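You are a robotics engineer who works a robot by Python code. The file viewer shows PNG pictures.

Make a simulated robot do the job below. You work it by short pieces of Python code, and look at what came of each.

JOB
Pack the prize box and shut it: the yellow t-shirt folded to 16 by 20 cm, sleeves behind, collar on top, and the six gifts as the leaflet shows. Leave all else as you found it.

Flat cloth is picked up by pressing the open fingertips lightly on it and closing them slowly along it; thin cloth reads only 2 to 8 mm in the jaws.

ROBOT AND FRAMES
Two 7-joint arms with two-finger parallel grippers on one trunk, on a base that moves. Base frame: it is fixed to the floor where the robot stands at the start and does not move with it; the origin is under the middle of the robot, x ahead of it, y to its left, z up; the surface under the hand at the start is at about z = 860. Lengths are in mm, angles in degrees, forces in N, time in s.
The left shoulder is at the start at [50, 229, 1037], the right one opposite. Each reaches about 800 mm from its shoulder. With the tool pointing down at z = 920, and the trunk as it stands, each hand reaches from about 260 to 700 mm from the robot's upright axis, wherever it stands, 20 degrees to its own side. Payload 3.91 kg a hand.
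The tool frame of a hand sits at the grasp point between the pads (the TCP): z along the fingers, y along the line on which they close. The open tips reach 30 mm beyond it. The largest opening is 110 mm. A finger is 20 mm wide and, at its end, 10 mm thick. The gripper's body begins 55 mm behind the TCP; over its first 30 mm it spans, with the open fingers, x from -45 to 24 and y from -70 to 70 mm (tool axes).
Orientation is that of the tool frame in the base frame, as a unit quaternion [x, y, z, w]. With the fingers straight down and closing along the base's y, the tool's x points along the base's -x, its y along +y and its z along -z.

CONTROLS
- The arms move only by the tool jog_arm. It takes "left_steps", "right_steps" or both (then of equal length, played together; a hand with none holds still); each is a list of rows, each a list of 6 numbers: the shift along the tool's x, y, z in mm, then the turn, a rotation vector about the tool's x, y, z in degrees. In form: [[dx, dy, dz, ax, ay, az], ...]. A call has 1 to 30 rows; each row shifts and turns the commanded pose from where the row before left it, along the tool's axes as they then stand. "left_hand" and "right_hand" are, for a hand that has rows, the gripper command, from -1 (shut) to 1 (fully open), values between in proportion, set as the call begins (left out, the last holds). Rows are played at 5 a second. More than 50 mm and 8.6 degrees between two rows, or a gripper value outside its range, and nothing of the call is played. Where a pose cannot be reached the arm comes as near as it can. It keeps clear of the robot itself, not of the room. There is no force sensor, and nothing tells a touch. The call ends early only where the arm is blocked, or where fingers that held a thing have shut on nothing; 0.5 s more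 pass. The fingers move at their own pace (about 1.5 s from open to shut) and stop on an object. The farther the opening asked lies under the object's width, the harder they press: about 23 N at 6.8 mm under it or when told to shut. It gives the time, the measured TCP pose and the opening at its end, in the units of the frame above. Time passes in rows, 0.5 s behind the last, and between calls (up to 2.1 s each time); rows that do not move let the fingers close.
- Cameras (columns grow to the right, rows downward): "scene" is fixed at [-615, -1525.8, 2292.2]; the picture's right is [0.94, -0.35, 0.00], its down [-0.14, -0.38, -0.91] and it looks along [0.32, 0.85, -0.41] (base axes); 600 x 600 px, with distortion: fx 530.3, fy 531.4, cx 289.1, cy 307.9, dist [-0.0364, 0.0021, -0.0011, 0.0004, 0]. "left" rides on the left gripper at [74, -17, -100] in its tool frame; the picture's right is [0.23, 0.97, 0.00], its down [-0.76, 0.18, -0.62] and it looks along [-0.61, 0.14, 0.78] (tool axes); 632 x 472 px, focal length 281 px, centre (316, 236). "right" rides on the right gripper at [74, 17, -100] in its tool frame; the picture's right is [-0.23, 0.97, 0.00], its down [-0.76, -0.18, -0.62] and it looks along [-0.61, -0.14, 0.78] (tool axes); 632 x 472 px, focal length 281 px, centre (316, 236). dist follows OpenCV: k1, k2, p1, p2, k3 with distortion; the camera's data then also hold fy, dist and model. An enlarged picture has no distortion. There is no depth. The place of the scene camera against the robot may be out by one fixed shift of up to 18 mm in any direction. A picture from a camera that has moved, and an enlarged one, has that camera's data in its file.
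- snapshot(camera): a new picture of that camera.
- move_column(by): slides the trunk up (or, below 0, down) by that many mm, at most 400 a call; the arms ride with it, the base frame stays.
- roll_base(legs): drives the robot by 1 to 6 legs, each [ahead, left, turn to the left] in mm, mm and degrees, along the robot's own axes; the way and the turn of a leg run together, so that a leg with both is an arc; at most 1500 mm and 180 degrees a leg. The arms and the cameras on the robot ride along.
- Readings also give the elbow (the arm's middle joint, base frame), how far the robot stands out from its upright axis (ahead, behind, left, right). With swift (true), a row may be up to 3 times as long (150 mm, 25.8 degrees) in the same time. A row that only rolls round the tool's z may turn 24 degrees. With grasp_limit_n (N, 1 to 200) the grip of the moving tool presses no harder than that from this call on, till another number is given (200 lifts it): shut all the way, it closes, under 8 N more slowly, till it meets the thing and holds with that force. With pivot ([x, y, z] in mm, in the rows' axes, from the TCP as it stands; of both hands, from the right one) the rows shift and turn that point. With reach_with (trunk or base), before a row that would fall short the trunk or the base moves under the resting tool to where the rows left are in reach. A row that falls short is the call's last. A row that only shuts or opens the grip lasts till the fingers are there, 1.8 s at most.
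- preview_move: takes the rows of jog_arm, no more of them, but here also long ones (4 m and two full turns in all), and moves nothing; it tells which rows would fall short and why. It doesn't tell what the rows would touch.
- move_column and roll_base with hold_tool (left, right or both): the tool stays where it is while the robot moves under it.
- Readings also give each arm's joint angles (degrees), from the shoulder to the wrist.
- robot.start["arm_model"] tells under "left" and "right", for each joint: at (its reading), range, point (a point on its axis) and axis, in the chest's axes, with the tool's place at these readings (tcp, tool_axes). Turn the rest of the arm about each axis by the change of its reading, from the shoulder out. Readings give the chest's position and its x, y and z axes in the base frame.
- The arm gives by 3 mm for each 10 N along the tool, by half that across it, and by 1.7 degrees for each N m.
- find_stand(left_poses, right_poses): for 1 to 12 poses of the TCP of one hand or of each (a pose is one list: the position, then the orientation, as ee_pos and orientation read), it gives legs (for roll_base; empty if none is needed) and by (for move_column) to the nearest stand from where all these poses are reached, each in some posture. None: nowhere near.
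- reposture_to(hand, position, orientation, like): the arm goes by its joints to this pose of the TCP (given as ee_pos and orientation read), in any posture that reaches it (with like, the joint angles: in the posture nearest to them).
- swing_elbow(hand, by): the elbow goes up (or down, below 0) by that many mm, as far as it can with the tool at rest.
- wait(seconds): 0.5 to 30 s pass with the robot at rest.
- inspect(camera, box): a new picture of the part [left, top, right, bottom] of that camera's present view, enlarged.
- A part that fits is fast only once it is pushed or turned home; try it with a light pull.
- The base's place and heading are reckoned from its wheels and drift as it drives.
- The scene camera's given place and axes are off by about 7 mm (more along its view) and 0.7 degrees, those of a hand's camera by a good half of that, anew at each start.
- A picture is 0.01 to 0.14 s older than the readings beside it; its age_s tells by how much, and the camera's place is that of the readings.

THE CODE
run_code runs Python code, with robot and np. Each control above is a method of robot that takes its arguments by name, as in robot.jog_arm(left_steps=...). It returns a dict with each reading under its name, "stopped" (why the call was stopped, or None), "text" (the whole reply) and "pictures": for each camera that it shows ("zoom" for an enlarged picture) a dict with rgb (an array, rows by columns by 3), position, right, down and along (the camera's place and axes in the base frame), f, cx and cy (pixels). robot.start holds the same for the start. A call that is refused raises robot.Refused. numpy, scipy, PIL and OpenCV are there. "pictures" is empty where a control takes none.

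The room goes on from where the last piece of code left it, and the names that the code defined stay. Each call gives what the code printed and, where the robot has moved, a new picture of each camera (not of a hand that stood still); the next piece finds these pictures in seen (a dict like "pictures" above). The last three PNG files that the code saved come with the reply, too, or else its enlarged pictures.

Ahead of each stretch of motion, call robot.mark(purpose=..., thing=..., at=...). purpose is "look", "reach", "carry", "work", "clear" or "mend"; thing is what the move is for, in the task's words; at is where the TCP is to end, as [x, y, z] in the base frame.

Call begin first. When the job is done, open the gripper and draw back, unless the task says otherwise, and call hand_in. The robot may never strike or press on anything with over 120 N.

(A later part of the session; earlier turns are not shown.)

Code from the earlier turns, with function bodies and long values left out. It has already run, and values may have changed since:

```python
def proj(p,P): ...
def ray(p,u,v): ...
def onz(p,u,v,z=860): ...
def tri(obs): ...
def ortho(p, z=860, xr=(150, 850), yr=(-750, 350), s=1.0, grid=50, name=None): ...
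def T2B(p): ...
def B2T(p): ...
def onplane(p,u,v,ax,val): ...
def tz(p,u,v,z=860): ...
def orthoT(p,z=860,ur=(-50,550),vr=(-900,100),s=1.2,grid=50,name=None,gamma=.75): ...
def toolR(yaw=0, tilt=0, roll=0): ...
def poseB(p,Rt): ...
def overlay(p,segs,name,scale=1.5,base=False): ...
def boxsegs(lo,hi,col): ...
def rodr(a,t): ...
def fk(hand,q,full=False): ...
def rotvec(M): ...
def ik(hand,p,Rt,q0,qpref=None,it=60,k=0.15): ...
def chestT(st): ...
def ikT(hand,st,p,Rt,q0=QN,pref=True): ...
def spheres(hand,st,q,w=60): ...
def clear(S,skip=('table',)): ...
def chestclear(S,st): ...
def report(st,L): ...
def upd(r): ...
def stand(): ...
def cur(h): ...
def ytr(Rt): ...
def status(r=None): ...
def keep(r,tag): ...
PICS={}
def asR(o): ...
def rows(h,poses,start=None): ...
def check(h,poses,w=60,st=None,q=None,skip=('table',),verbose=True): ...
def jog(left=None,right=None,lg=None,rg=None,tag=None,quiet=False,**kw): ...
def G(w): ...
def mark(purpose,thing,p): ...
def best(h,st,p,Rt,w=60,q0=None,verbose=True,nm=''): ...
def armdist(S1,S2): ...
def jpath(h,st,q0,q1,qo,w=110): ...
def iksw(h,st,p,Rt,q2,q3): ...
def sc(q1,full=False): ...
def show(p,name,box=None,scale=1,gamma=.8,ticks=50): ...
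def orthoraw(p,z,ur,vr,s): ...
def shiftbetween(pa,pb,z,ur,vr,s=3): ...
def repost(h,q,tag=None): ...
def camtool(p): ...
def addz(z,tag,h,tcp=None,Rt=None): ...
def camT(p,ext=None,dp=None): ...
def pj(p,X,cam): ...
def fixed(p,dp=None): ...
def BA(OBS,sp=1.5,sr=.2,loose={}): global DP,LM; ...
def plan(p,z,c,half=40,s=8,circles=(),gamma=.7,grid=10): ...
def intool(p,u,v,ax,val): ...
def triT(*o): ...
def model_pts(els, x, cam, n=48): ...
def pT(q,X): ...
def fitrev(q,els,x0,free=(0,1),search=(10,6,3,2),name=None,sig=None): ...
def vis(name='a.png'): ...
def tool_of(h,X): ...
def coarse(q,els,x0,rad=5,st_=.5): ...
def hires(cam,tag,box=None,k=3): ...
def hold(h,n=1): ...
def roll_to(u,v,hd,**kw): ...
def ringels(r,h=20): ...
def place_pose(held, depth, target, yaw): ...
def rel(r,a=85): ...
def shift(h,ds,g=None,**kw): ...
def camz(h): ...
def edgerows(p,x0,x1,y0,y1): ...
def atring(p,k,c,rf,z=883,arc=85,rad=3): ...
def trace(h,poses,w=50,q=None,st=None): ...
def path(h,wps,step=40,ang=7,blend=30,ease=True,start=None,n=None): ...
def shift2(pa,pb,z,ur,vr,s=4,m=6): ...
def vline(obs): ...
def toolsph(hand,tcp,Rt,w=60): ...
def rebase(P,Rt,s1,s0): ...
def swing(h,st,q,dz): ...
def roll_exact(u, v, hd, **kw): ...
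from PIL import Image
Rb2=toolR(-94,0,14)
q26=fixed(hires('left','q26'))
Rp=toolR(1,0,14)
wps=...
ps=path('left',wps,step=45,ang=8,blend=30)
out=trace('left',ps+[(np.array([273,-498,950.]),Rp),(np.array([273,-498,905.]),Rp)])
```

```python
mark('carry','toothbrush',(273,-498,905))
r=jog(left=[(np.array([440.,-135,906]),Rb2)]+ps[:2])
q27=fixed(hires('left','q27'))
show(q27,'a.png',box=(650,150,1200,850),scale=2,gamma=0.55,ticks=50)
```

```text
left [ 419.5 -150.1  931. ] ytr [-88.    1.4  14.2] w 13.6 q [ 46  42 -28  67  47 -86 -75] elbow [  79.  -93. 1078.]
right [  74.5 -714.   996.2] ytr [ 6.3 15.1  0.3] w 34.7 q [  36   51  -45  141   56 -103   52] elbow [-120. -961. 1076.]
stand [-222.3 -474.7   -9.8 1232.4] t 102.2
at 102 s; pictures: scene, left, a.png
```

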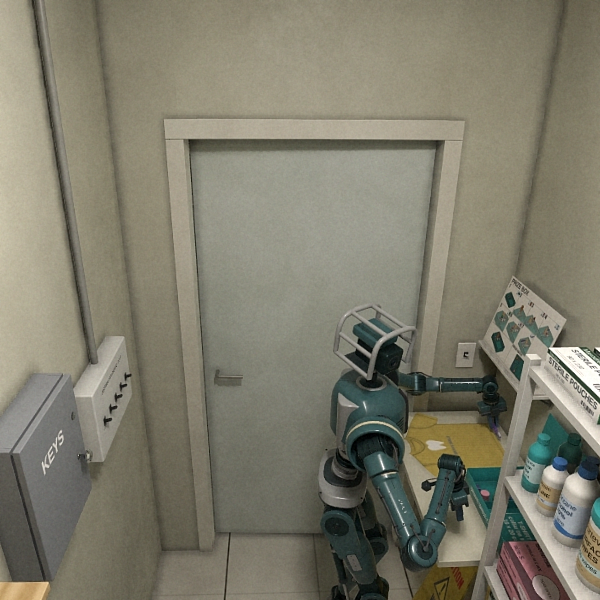

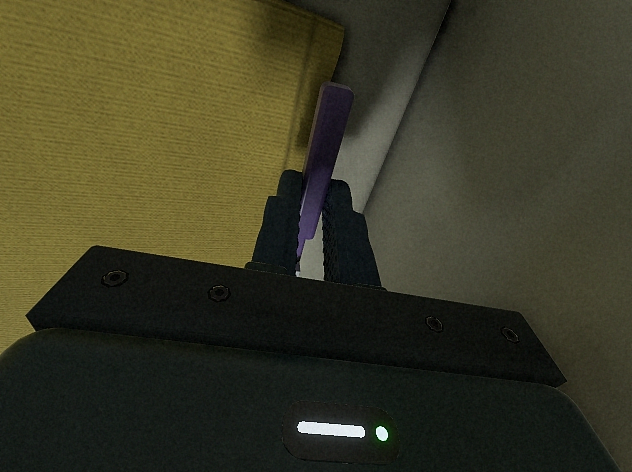

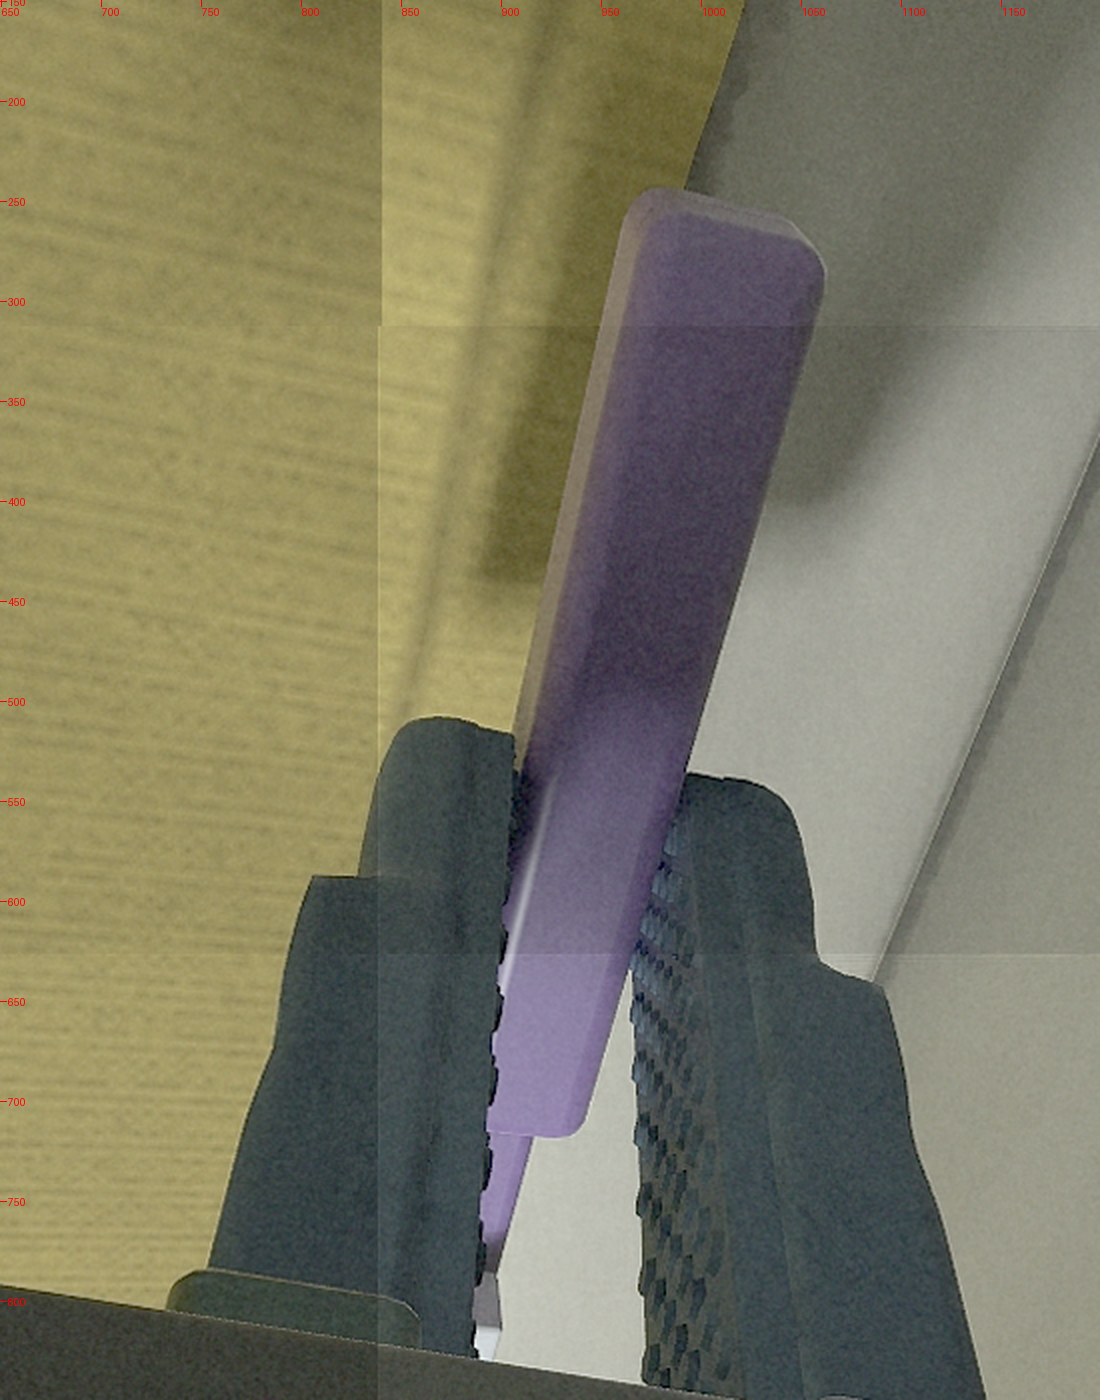

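```python
wps=[((395,-175,950),toolR(-78,4,14)),((300,-370,982),toolR(-22,12,8)),((268,-490,985),toolR(1,10,4)),((272,-493,965),toolR(1,3,3))]
ps=path('left',wps,step=45,ang=8,blend=25)
out=trace('left',ps[-6:])
r=jog(left=ps)
q28=fixed(hires('left','q28'))
show(q28,'a.png',ticks=100,gamma=0.7)
```

```text
[ 294. -393.  983.] [-18.  12.   7.] [  42.   21.  -36.  102.   31. -115.   30.] [  88. -194. 1025.] (69, 'ledge', 10) 1
[ 284. -431.  984.] [-10.  11.   6.] [  47.   19.  -44.   99.   35. -115.   45.] [ 105. -210. 1039.] (72, 'ledge', 10) 0
[ 274. -469.  984.] [-3. 10.  5.] [  51.   15.  -49.   96.   38. -115.   58.] [ 117. -235. 1050.] (76, 'ledge', 10) 0
[ 270. -488.  979.] [0. 8. 4.] [  52.   12.  -50.   92.   39. -115.   62.] [ 119. -252. 1052.] (74, 'ledge', 10) 0
[ 271. -492.  970.] [1. 5. 3.] [  51.   11.  -49.   88.   40. -115.   62.] [ 118. -259. 1051.] (70, 'ledge', 10) 0
[ 272. -493.  965.] [1. 3. 3.] [  51.   10.  -49.   86.   41. -114.   61.] [ 117. -261. 1050.] (68, 'ledge', 10) 0
left [ 271.  -493.3  967.1] ytr [0.6 2.9 2.7] w 13.3 q [  58   15  -58   87   52 -109   67] elbow [ 136. -241. 1077.]
right [  74.5 -714.   996.1] ytr [ 6.3 15.1  0.3] w 34.7 q [  36   51  -45  141   56 -103   52] elbow [-120. -961. 1075.]
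stand [-222.4 -474.8   -9.8 1232.1] t 105.4
at 105 s; pictures: scene, left, a.png
```

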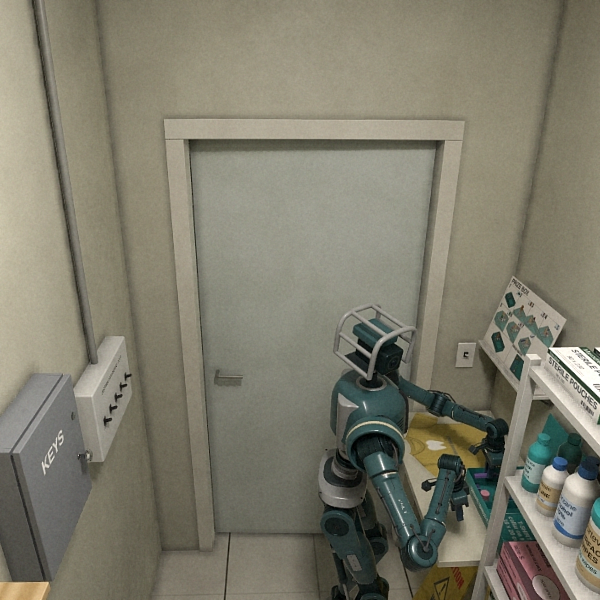

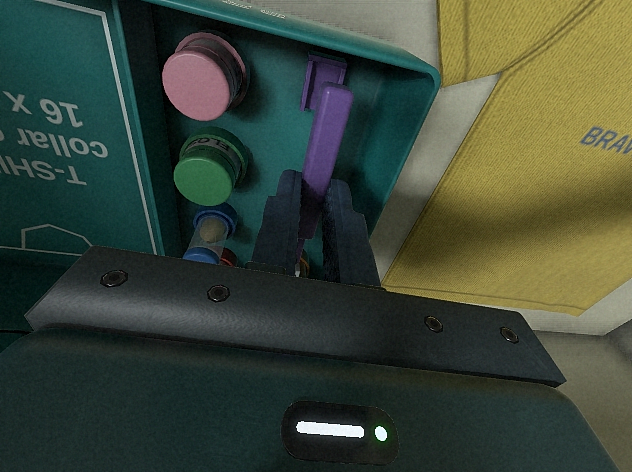

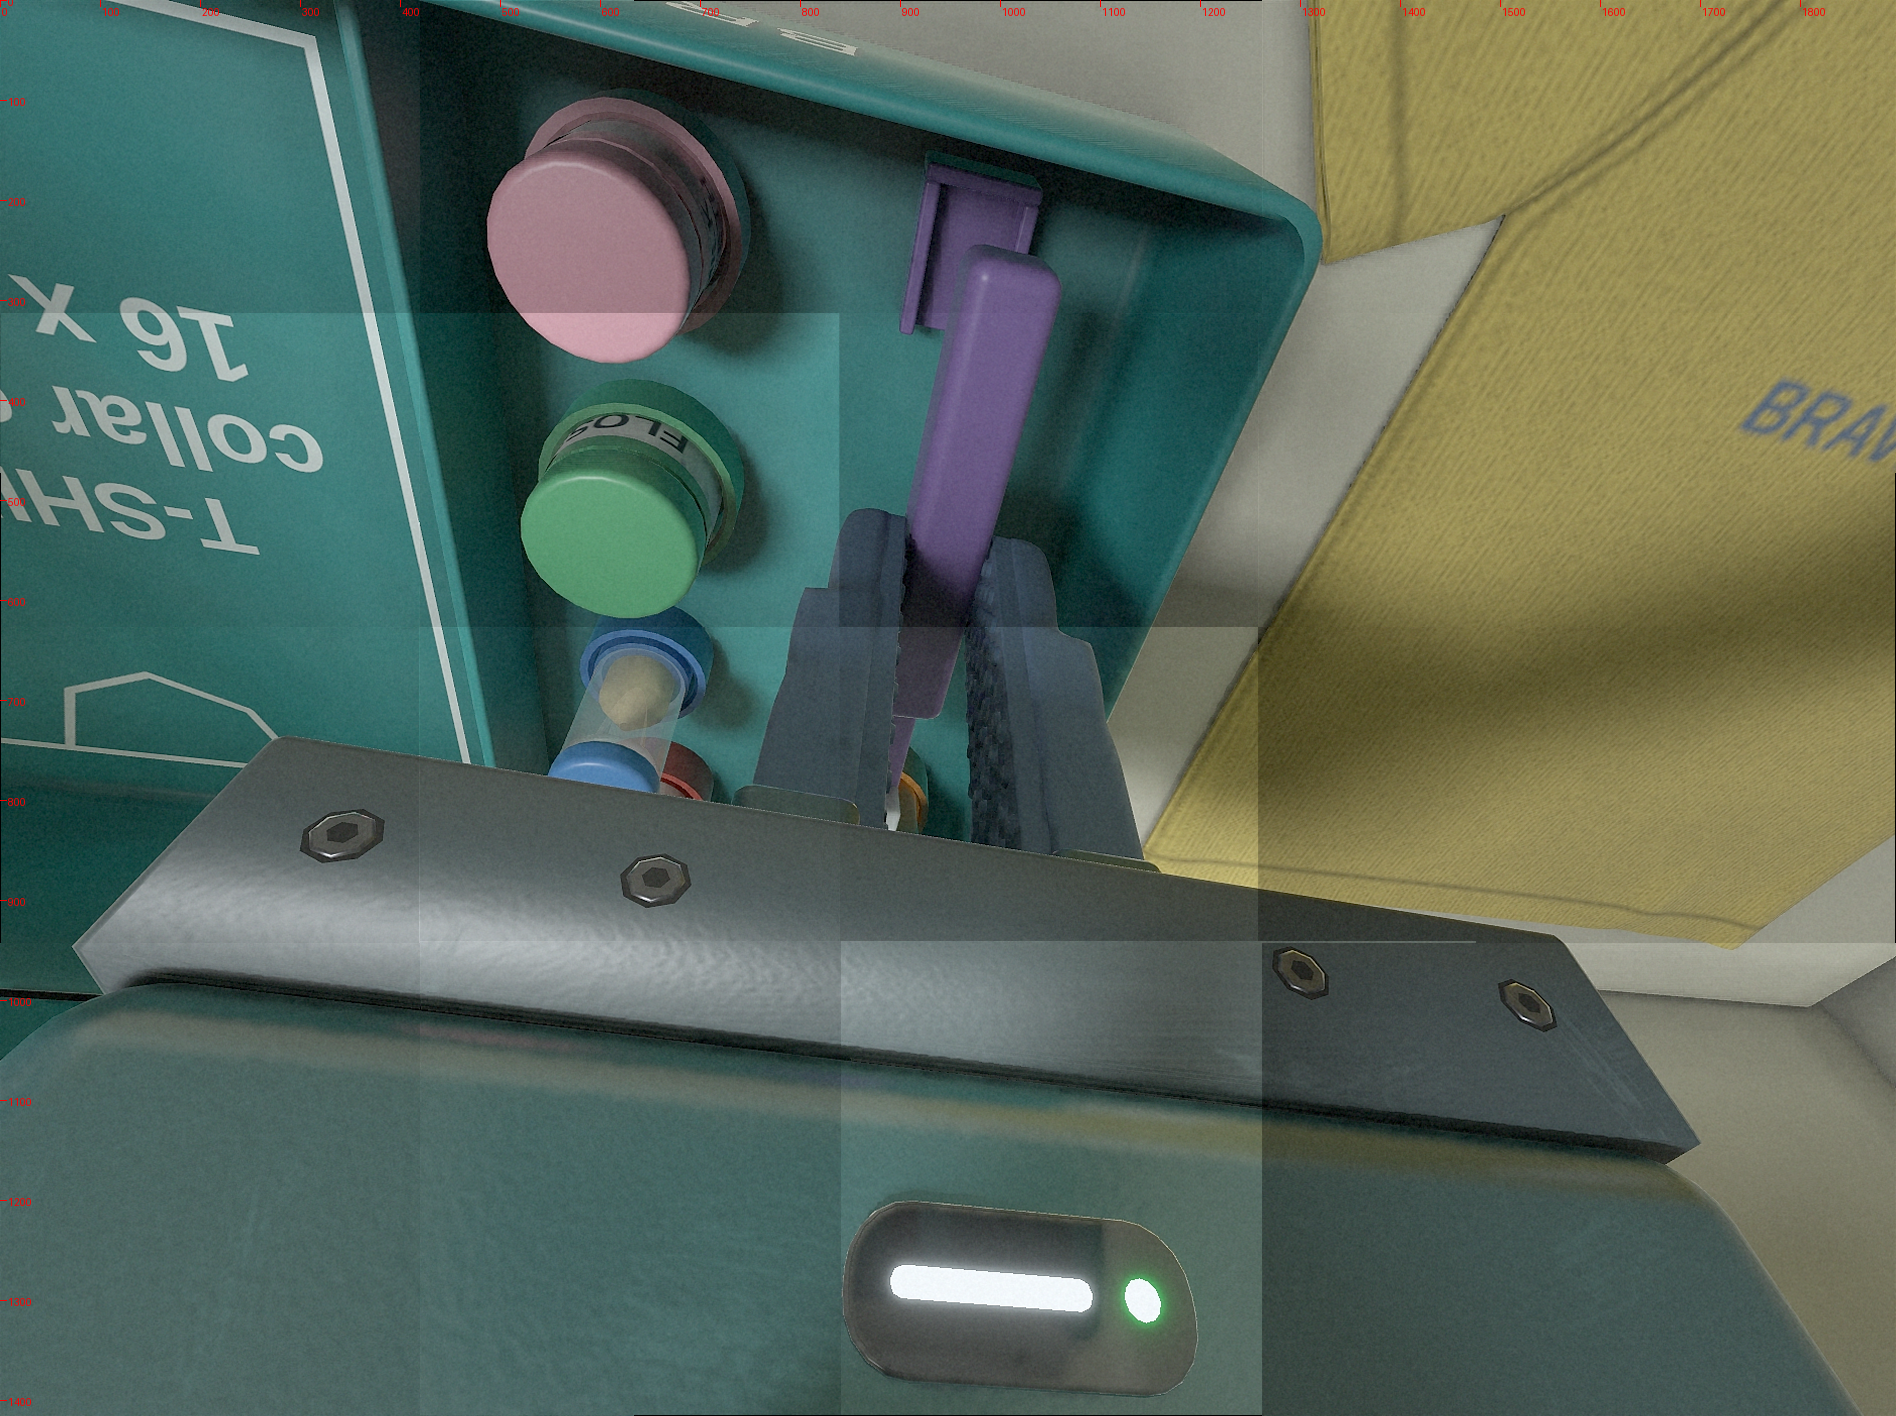

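```python
show(q28,'a.png',box=(840,120,1120,400),scale=4,gamma=0.55,ticks=20)
for nm,(x,y) in dict(outerNearR=(927,164),outerNearL=(1041,188),outerFarR=(900,331),innerFarR=(912,333),innerNearR=(940,184),innerNearL=(1026,204)).items():
    print(nm,tz(q28,x,y,880.5).round(1))
for zz in (24,26,28):
    print(zz,[intool(q28,x,y,2,zz).round(1) for (x,y) in [(968,262),(1058,280),(940,715),(1000,520),(912,500),(1015,258)]])
```

```text
outerNearR [ 221.  -504.6  880.5]
outerNearL [ 219.8 -482.9  880.5]
outerFarR [ 251.1 -503.6  880.5]
innerFarR [ 250.9 -501.1  880.5]
innerNearR [ 223.5 -501.6  880.5]
innerNearL [ 222.9 -484.9  880.5]
24 [array([50.8, -7.1, 24. ]), array([51.4,  5.3, 24. ]), array([-26.5,   6.4,  24. ]), array([15.4,  7. , 24. ]), array([15.6, -7.6, 24. ]), array([52.6, -1.1, 24. ])]
26 [array([50.4, -7. , 26. ]), array([51. ,  5.7, 26. ]), array([-28.1,   6.8,  26. ]), array([14.5,  7.3, 26. ]), array([14.7, -7.5, 26. ]), array([52.3, -0.9, 26. ])]
28 [array([50. , -6.8, 28. ]), array([50.7,  6. , 28. ]), array([-29.7,   7.1,  28. ]), array([13.6,  7.7, 28. ]), array([13.8, -7.4, 28. ]), array([52. , -0.6, 28. ])]
at 105 s; pictures: a.png
```

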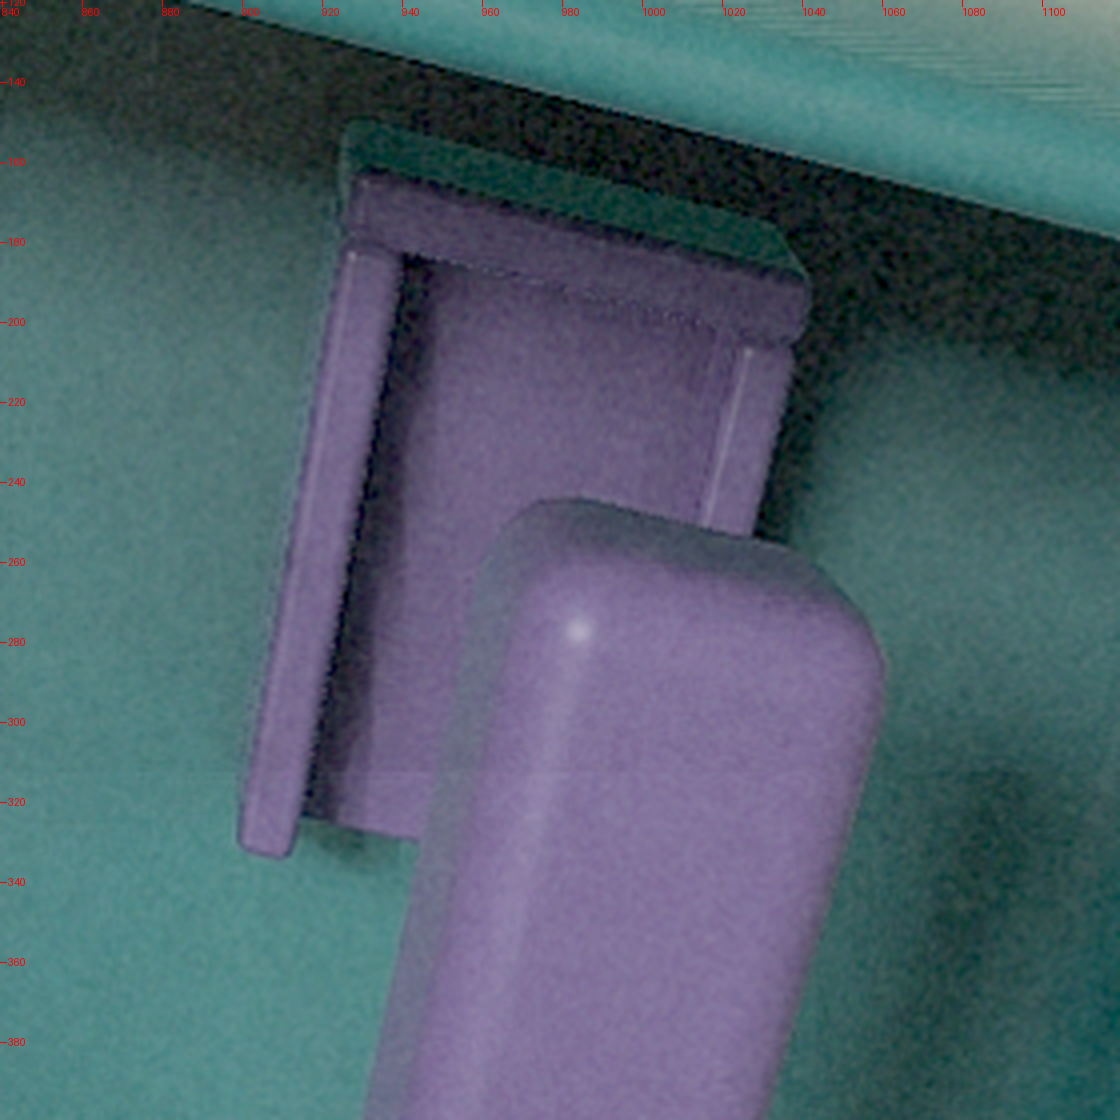

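```python
Rp=toolR(1.5,0,2)
ps=path('left',[((276.3,-492.8,945),Rp),((276.3,-492.8,921),Rp)],step=20,blend=10)
r=jog(left=ps)
q29=fixed(hires('left','q29'))
show(q29,'a.png',box=(840,160,1140,460),scale=4,gamma=0.55,ticks=20)
show(q29,'b.png',box=(760,560,1060,860),scale=3,gamma=0.55,ticks=20)
```

```text
left [ 276.9 -492.   920.4] ytr [ 1.6 -0.   2.3] w 13.3 q [  56   15  -62   80   54 -102   65] elbow [ 132. -239. 1072.]
right [  74.4 -713.9  996.1] ytr [ 6.3 15.1  0.3] w 34.7 q [  36   51  -45  141   56 -103   52] elbow [-120. -961. 1076.]
stand [-222.3 -474.7   -9.8 1232.5] t 106.8
at 107 s; pictures: scene, left, a.png, b.png
```

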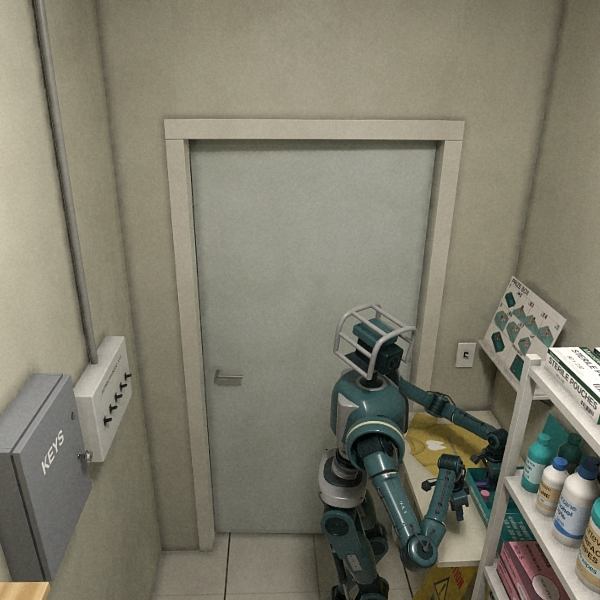

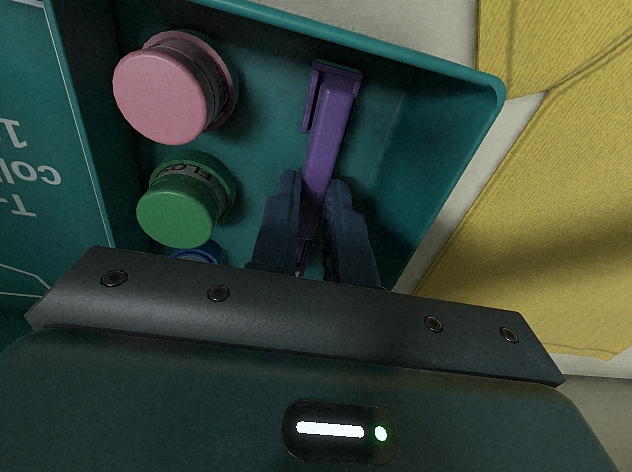

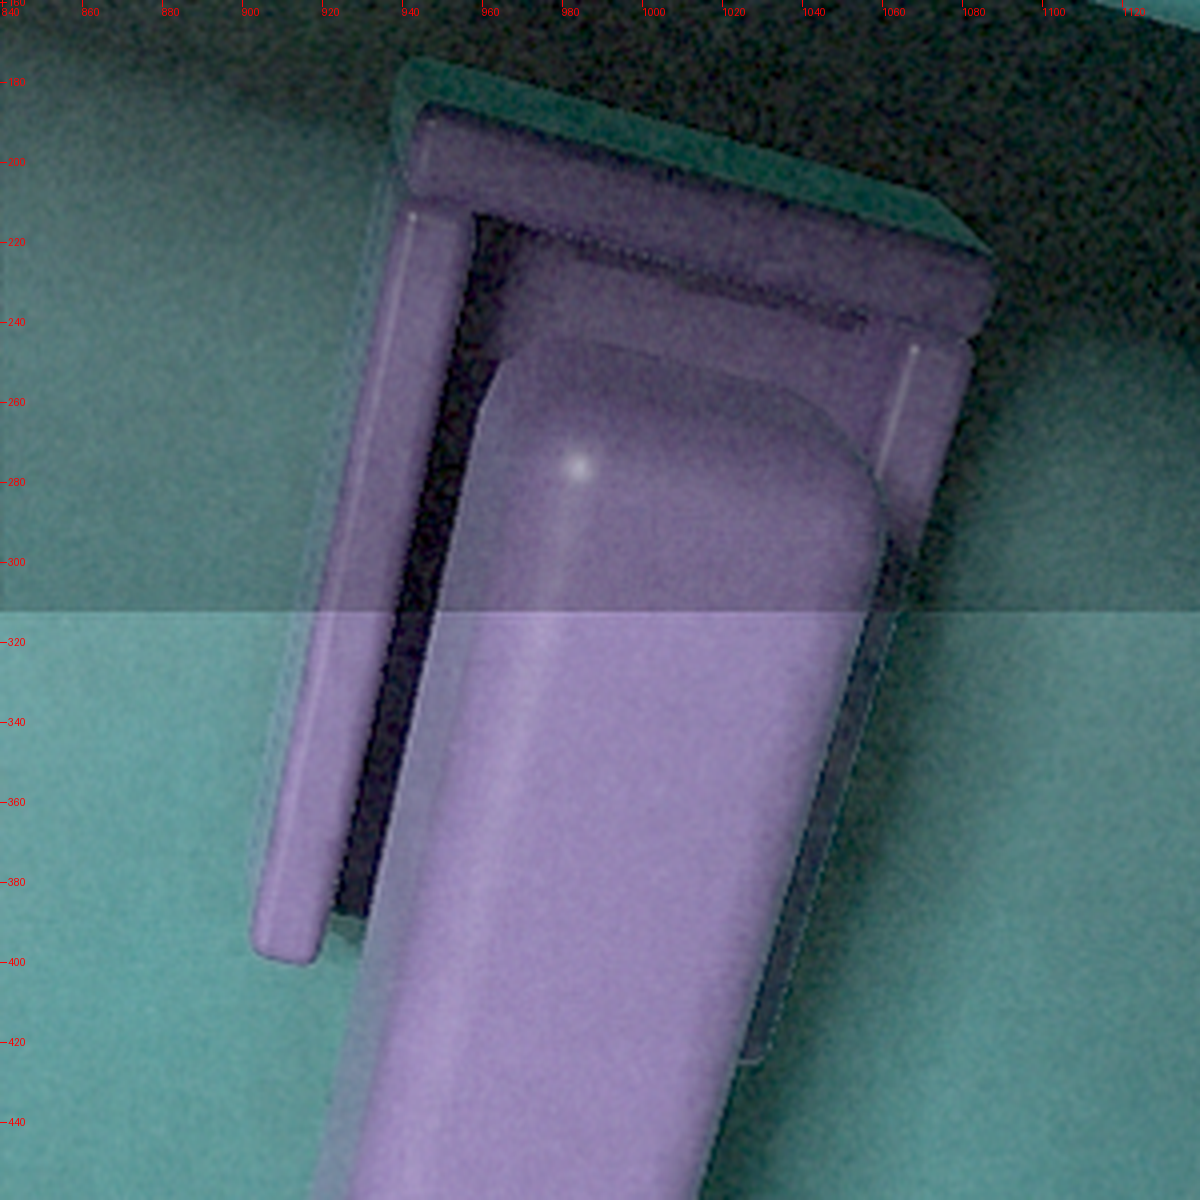

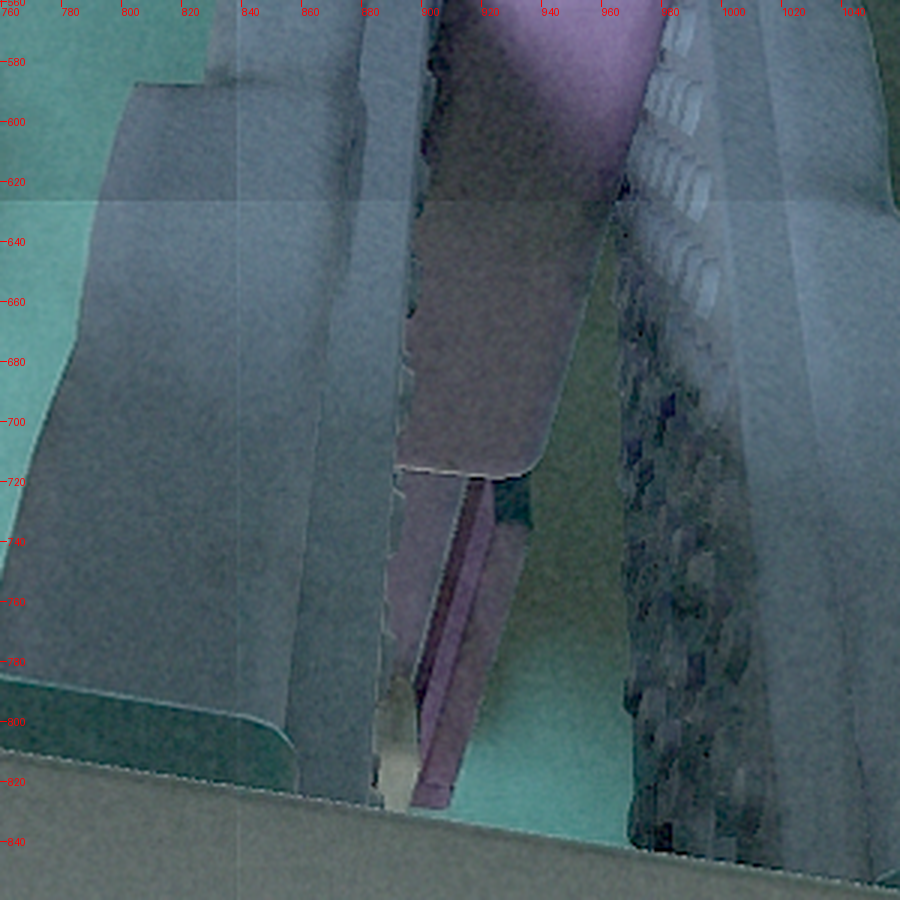

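```python
pr=dict(innerNearR=((940,184),(958,213)),innerNearL=((1024,203),(1064,241)),farR=((906,334),(911,400)),outerNearL=((1041,188),(1088,226)))
for k,(a,b) in pr.items(): print(k,triT((q28,*a),(q29,*b)),tz(q29,*b,880.5).round(1))
print('far part left wall inner', tz(q29,924,734,880.5).round(1),tz(q29,900,816,880.5).round(1),'outer',tz(q29,936,736,880.5).round(1),tz(q29,910,829,880.5).round(1))
print('near part left wall end', tz(q29,1030,425,880.5).round(1), 'right wall inner',tz(q29,920,398,880.5).round(1))
for zz in (884,886,888): print(zz,'handle bottom end',tz(q29,985,244,zz).round(1),tz(q29,1035,256,zz).round(1),'side',tz(q29,958,265,zz).round(1),tz(q29,922,430,zz).round(1))
for zz in (893,896): print(zz,'handle top left',tz(q29,1061,290,zz).round(1),tz(q29,1015,455,zz).round(1),tz(q29,941,705,zz).round(1))
```

```text
innerNearR (array([ 221.5, -502.4,  892.4]), array([0., 0.])) [ 223.1 -501.3  880.5]
innerNearL (array([ 222.2, -485.9,  884.4]), array([0., 0.])) [ 222.8 -485.1  880.5]
farR (array([ 249.3, -502.5,  886.4]), array([0.3, 0.3])) [ 251.  -501.8  880.5]
outerNearL (array([ 219.2, -483.7,  885.7]), array([0.3, 0.3])) [ 220.  -482.3  880.5]
far part left wall inner [ 321.4 -482.5  880.5] [ 347.9 -482.   880.5] outer [ 321.4 -479.8  880.5] [ 351.8 -478.6  880.5]
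near part left wall end [ 250.3 -481.4  880.5] right wall inner [ 250.4 -500.5  880.5]
884 handle bottom end [ 225.5 -496.8  884. ] [ 225.2 -489.3  884. ] side [ 229.1 -499.9  884. ] [ 254.2 -499.3  884. ]
886 handle bottom end [ 225.2 -497.1  886. ] [ 224.9 -489.7  886. ] side [ 228.7 -500.1  886. ] [ 253.5 -499.5  886. ]
888 handle bottom end [ 224.8 -497.3  888. ] [ 224.5 -490.   888. ] side [ 228.3 -500.3  888. ] [ 252.7 -499.7  888. ]
893 handle top left [ 226.9 -486.   893. ] [ 251.3 -485.1  893. ] [ 302.9 -483.8  893. ]
896 handle top left [ 226.4 -486.7  896. ] [ 250.2 -485.7  896. ] [ 300.6 -484.5  896. ]
at 107 s; pictures: none, as the robot has not moved
```

```python
print(tz(q29,900,816,885).round(1),tz(q29,958,213,885).round(1))
r=shift('left',[(-0.9,-0.2,-3),(0,0,-4),(0,0,-4),(0,0,-3)])
q30=fixed(hires('left','q30'))
show(q30,'a.png',box=(840,160,1140,460),scale=4,gamma=0.55,ticks=20)
show(q30,'b.png',box=(760,560,1060,860),scale=3,gamma=0.55,ticks=20)
```

```text
[ 343.3 -483.   885. ] [ 222.5 -501.7  885. ]
left [ 275.4 -492.5  911.9] ytr [1.6 0.1 2.3] w 13.1 q [  56   15  -63   80   53 -101   65] elbow [ 129. -240. 1069.]
right [  73.9 -713.6  996.7] ytr [ 6.3 15.1  0.3] w 34.7 q [  36   51  -45  141   56 -103   52] elbow [-121. -961. 1076.]
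stand [-223.3 -474.7   -9.8 1232.7] t 107.8
at 108 s; pictures: scene, left, a.png, b.png
```

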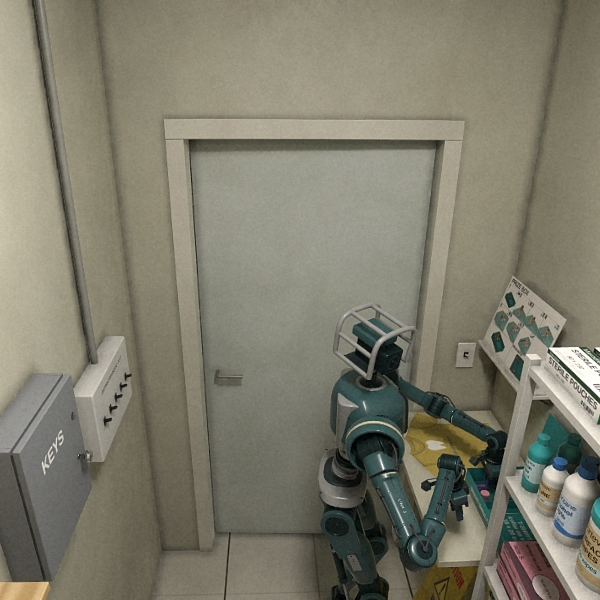

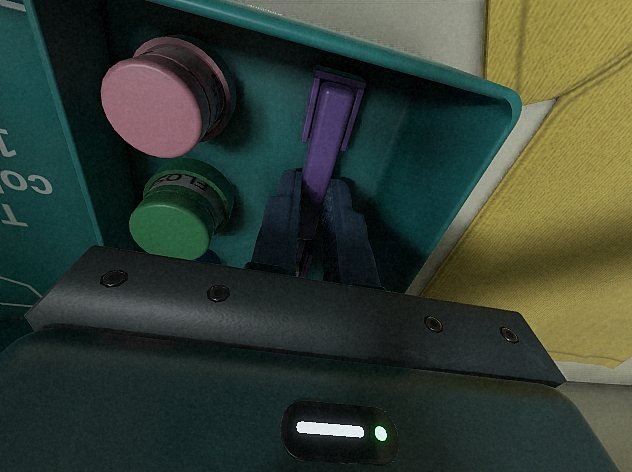

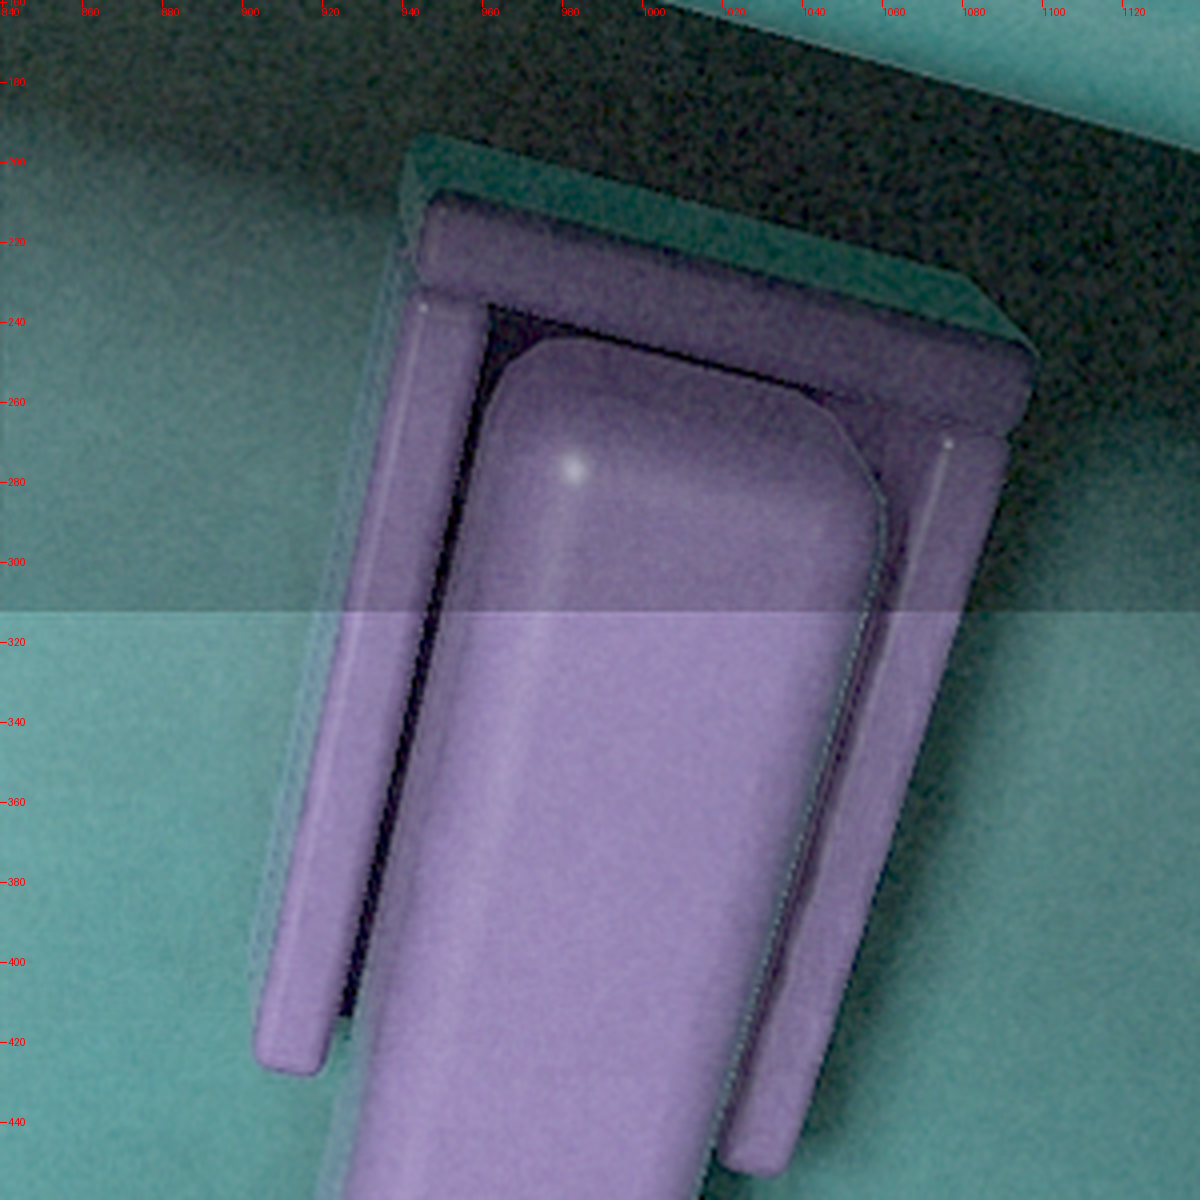

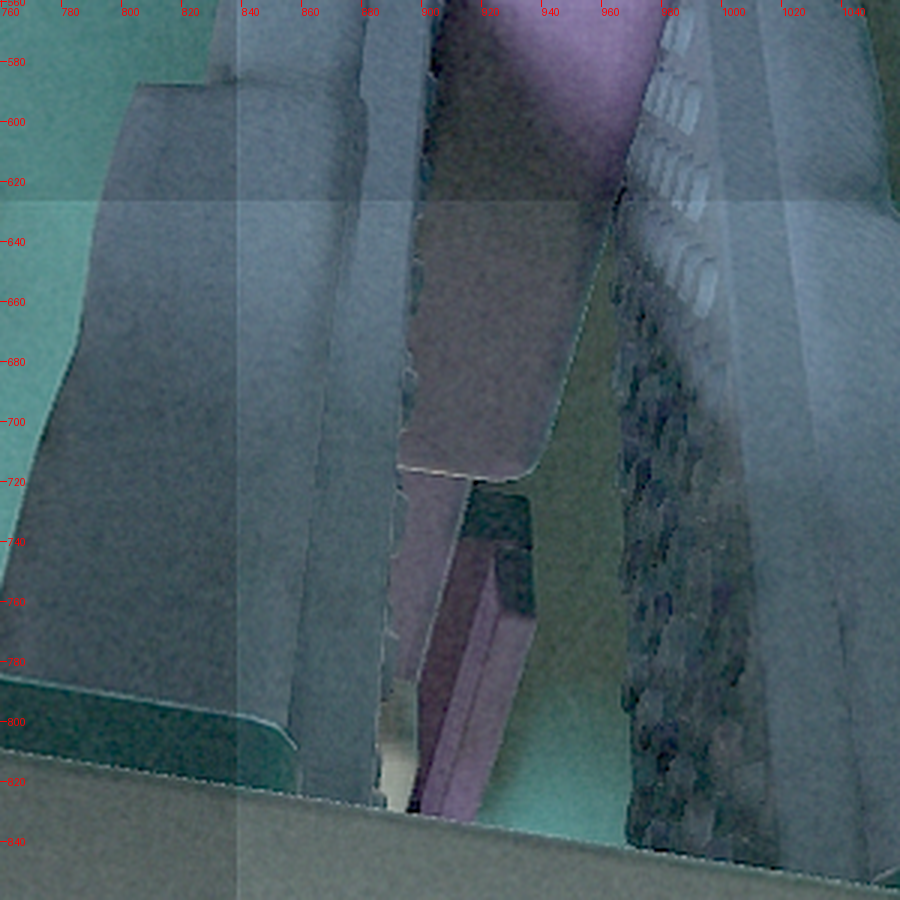

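```python
mark('work','toothbrush',(275.4,-492.5,912))
r=shift('left',[(0,0,-2.5),(0,0,0)],quiet=True); print(cur('left')[0].round(1))
r=shift('left',[(0,0,6),(0,0,5)],quiet=True); print(cur('left')[0].round(1))
q31=fixed(hires('left','q31'))
show(q31,'a.png',box=(840,160,1140,460),scale=3,gamma=0.55,ticks=20)
```

```text
[ 275.5 -492.6  911.9]
[ 275.1 -492.8  915.3]
at 109 s; pictures: scene, left, a.png
```

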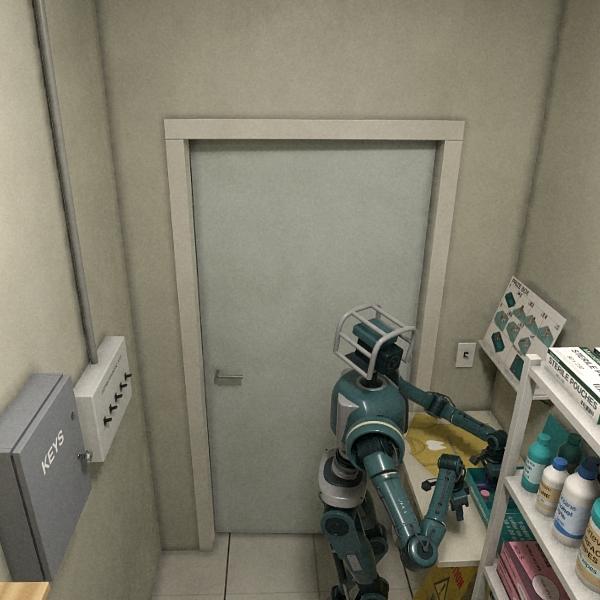

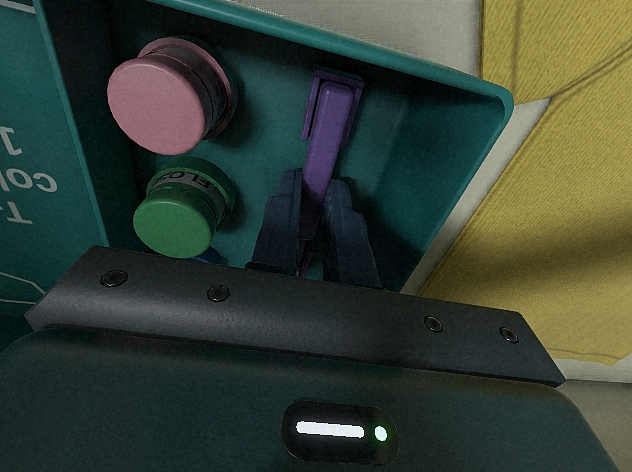

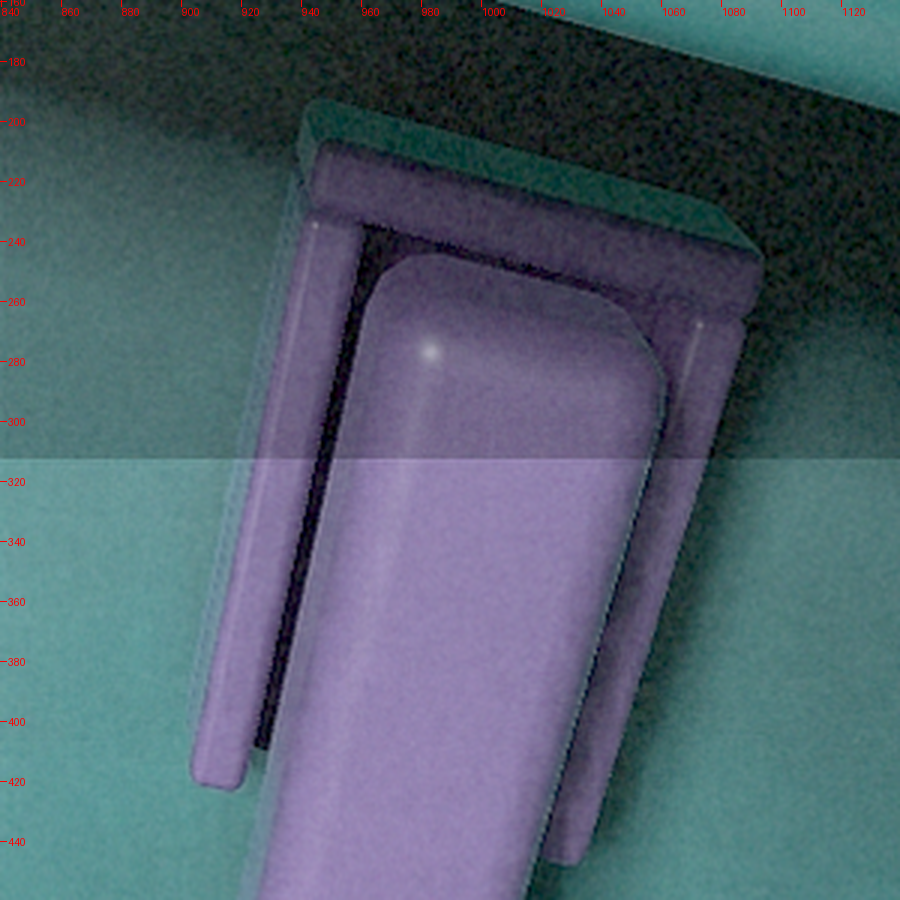

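```python
r=shift('left',[(0.3,0,-4),(0,0,-2.5)],quiet=True); print(cur('left')[0].round(1))
mark('clear','toothbrush',(268,-490,975))
r=shift('left',[(0,0,2),(0,0,0),(0,0,4),(0,0,18),(-3,0,25),(-5,2,18)],g=G(34))
q32=fixed(hires('left','q32'))
show(q32,'a.png',box=(500,100,1300,900),scale=1.6,gamma=0.6,ticks=50)
```

```text
[ 275.8 -492.2  911.8]
left [ 267.9 -489.3  976.3] ytr [1.6 0.1 2.2] w 34.0 q [  64   18  -65   86   62 -105   71] elbow [ 148. -228. 1105.]
right [  74.4 -713.6  996.3] ytr [ 6.3 15.1  0.3] w 34.7 q [  36   51  -45  141   56 -103   52] elbow [-120. -961. 1076.]
stand [-222.7 -474.6   -9.8 1232.2] t 111.3
at 111 s; pictures: scene, left, a.png
```

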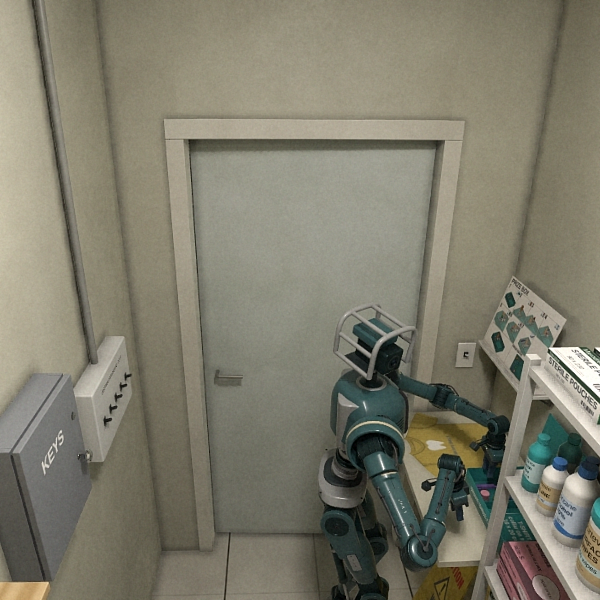

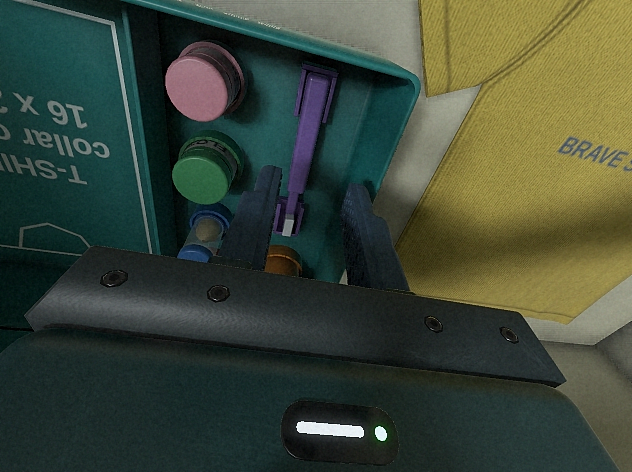

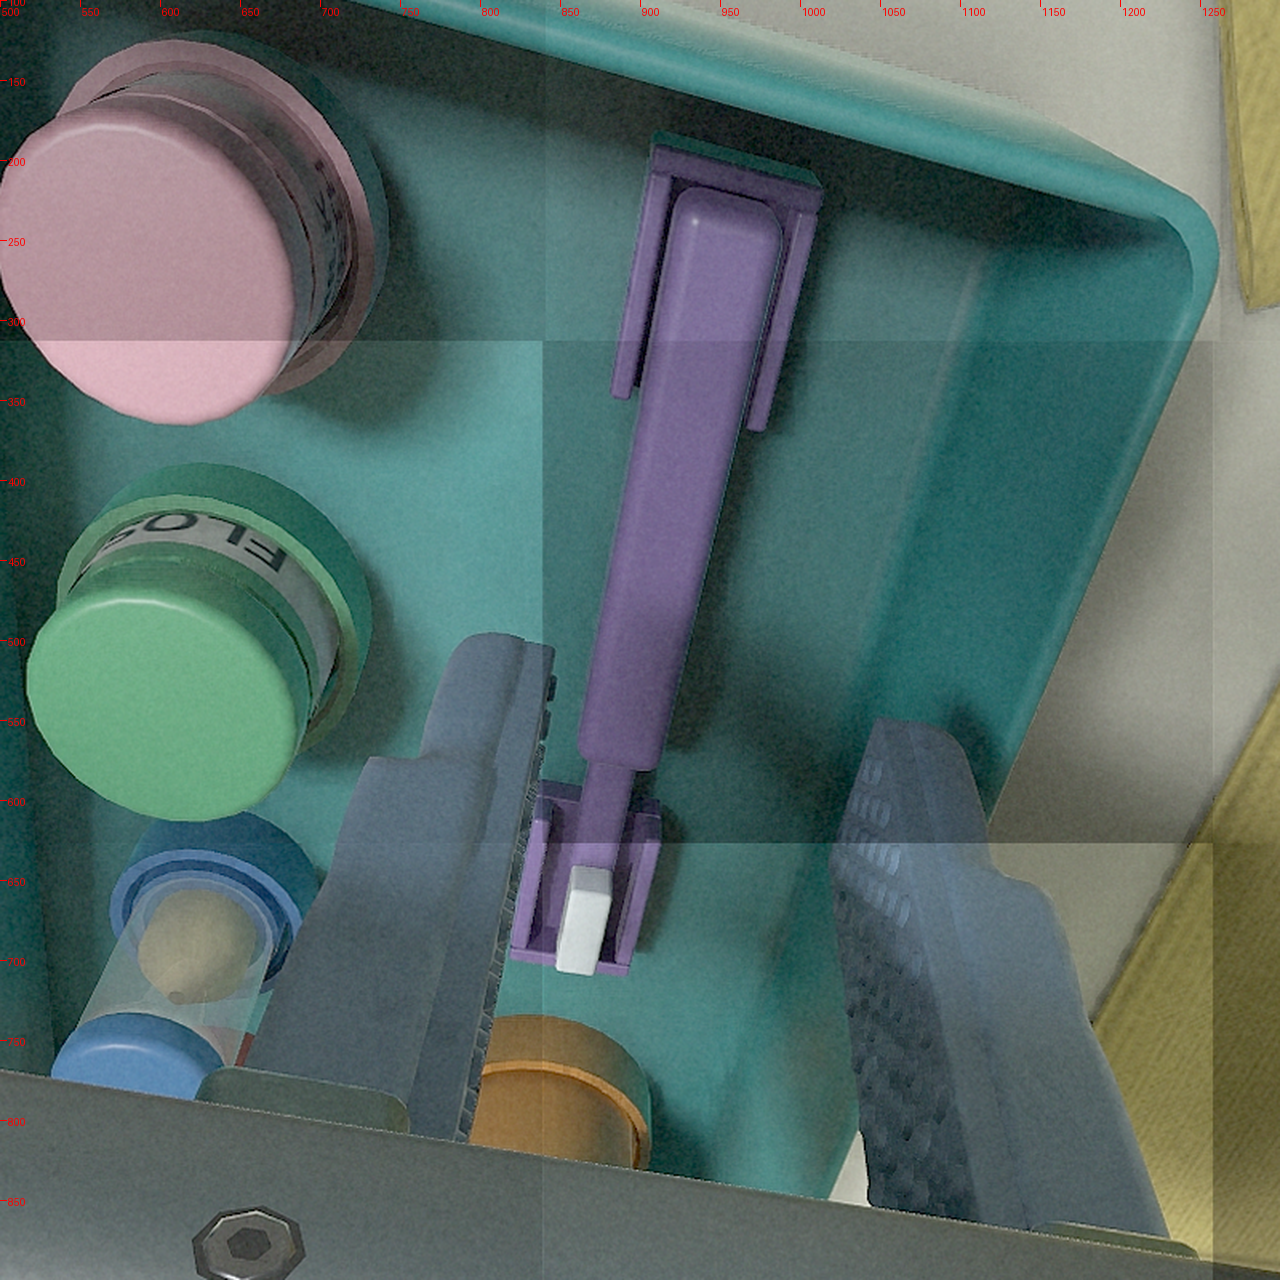

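```python
print(list(PICS.keys()))
z=robot.inspect(camera='scene',box=[470,270,580,400])['pictures']['zoom']
Image.fromarray(z['rgb']).resize((1200,1200),Image.LANCZOS).save('a.png')
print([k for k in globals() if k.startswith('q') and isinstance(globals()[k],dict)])
```

```text
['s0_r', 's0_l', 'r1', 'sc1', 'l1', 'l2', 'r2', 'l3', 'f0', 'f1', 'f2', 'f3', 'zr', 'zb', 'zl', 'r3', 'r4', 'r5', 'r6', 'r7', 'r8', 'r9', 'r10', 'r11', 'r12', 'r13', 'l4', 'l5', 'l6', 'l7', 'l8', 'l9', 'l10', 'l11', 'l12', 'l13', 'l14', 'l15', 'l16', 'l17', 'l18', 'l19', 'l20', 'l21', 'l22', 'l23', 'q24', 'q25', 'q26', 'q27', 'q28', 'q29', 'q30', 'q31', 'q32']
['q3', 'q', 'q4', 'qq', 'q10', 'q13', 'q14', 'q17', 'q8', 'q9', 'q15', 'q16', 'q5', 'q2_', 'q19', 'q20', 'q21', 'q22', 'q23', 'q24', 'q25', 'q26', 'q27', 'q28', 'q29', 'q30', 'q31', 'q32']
at 111 s; pictures: a.png
```

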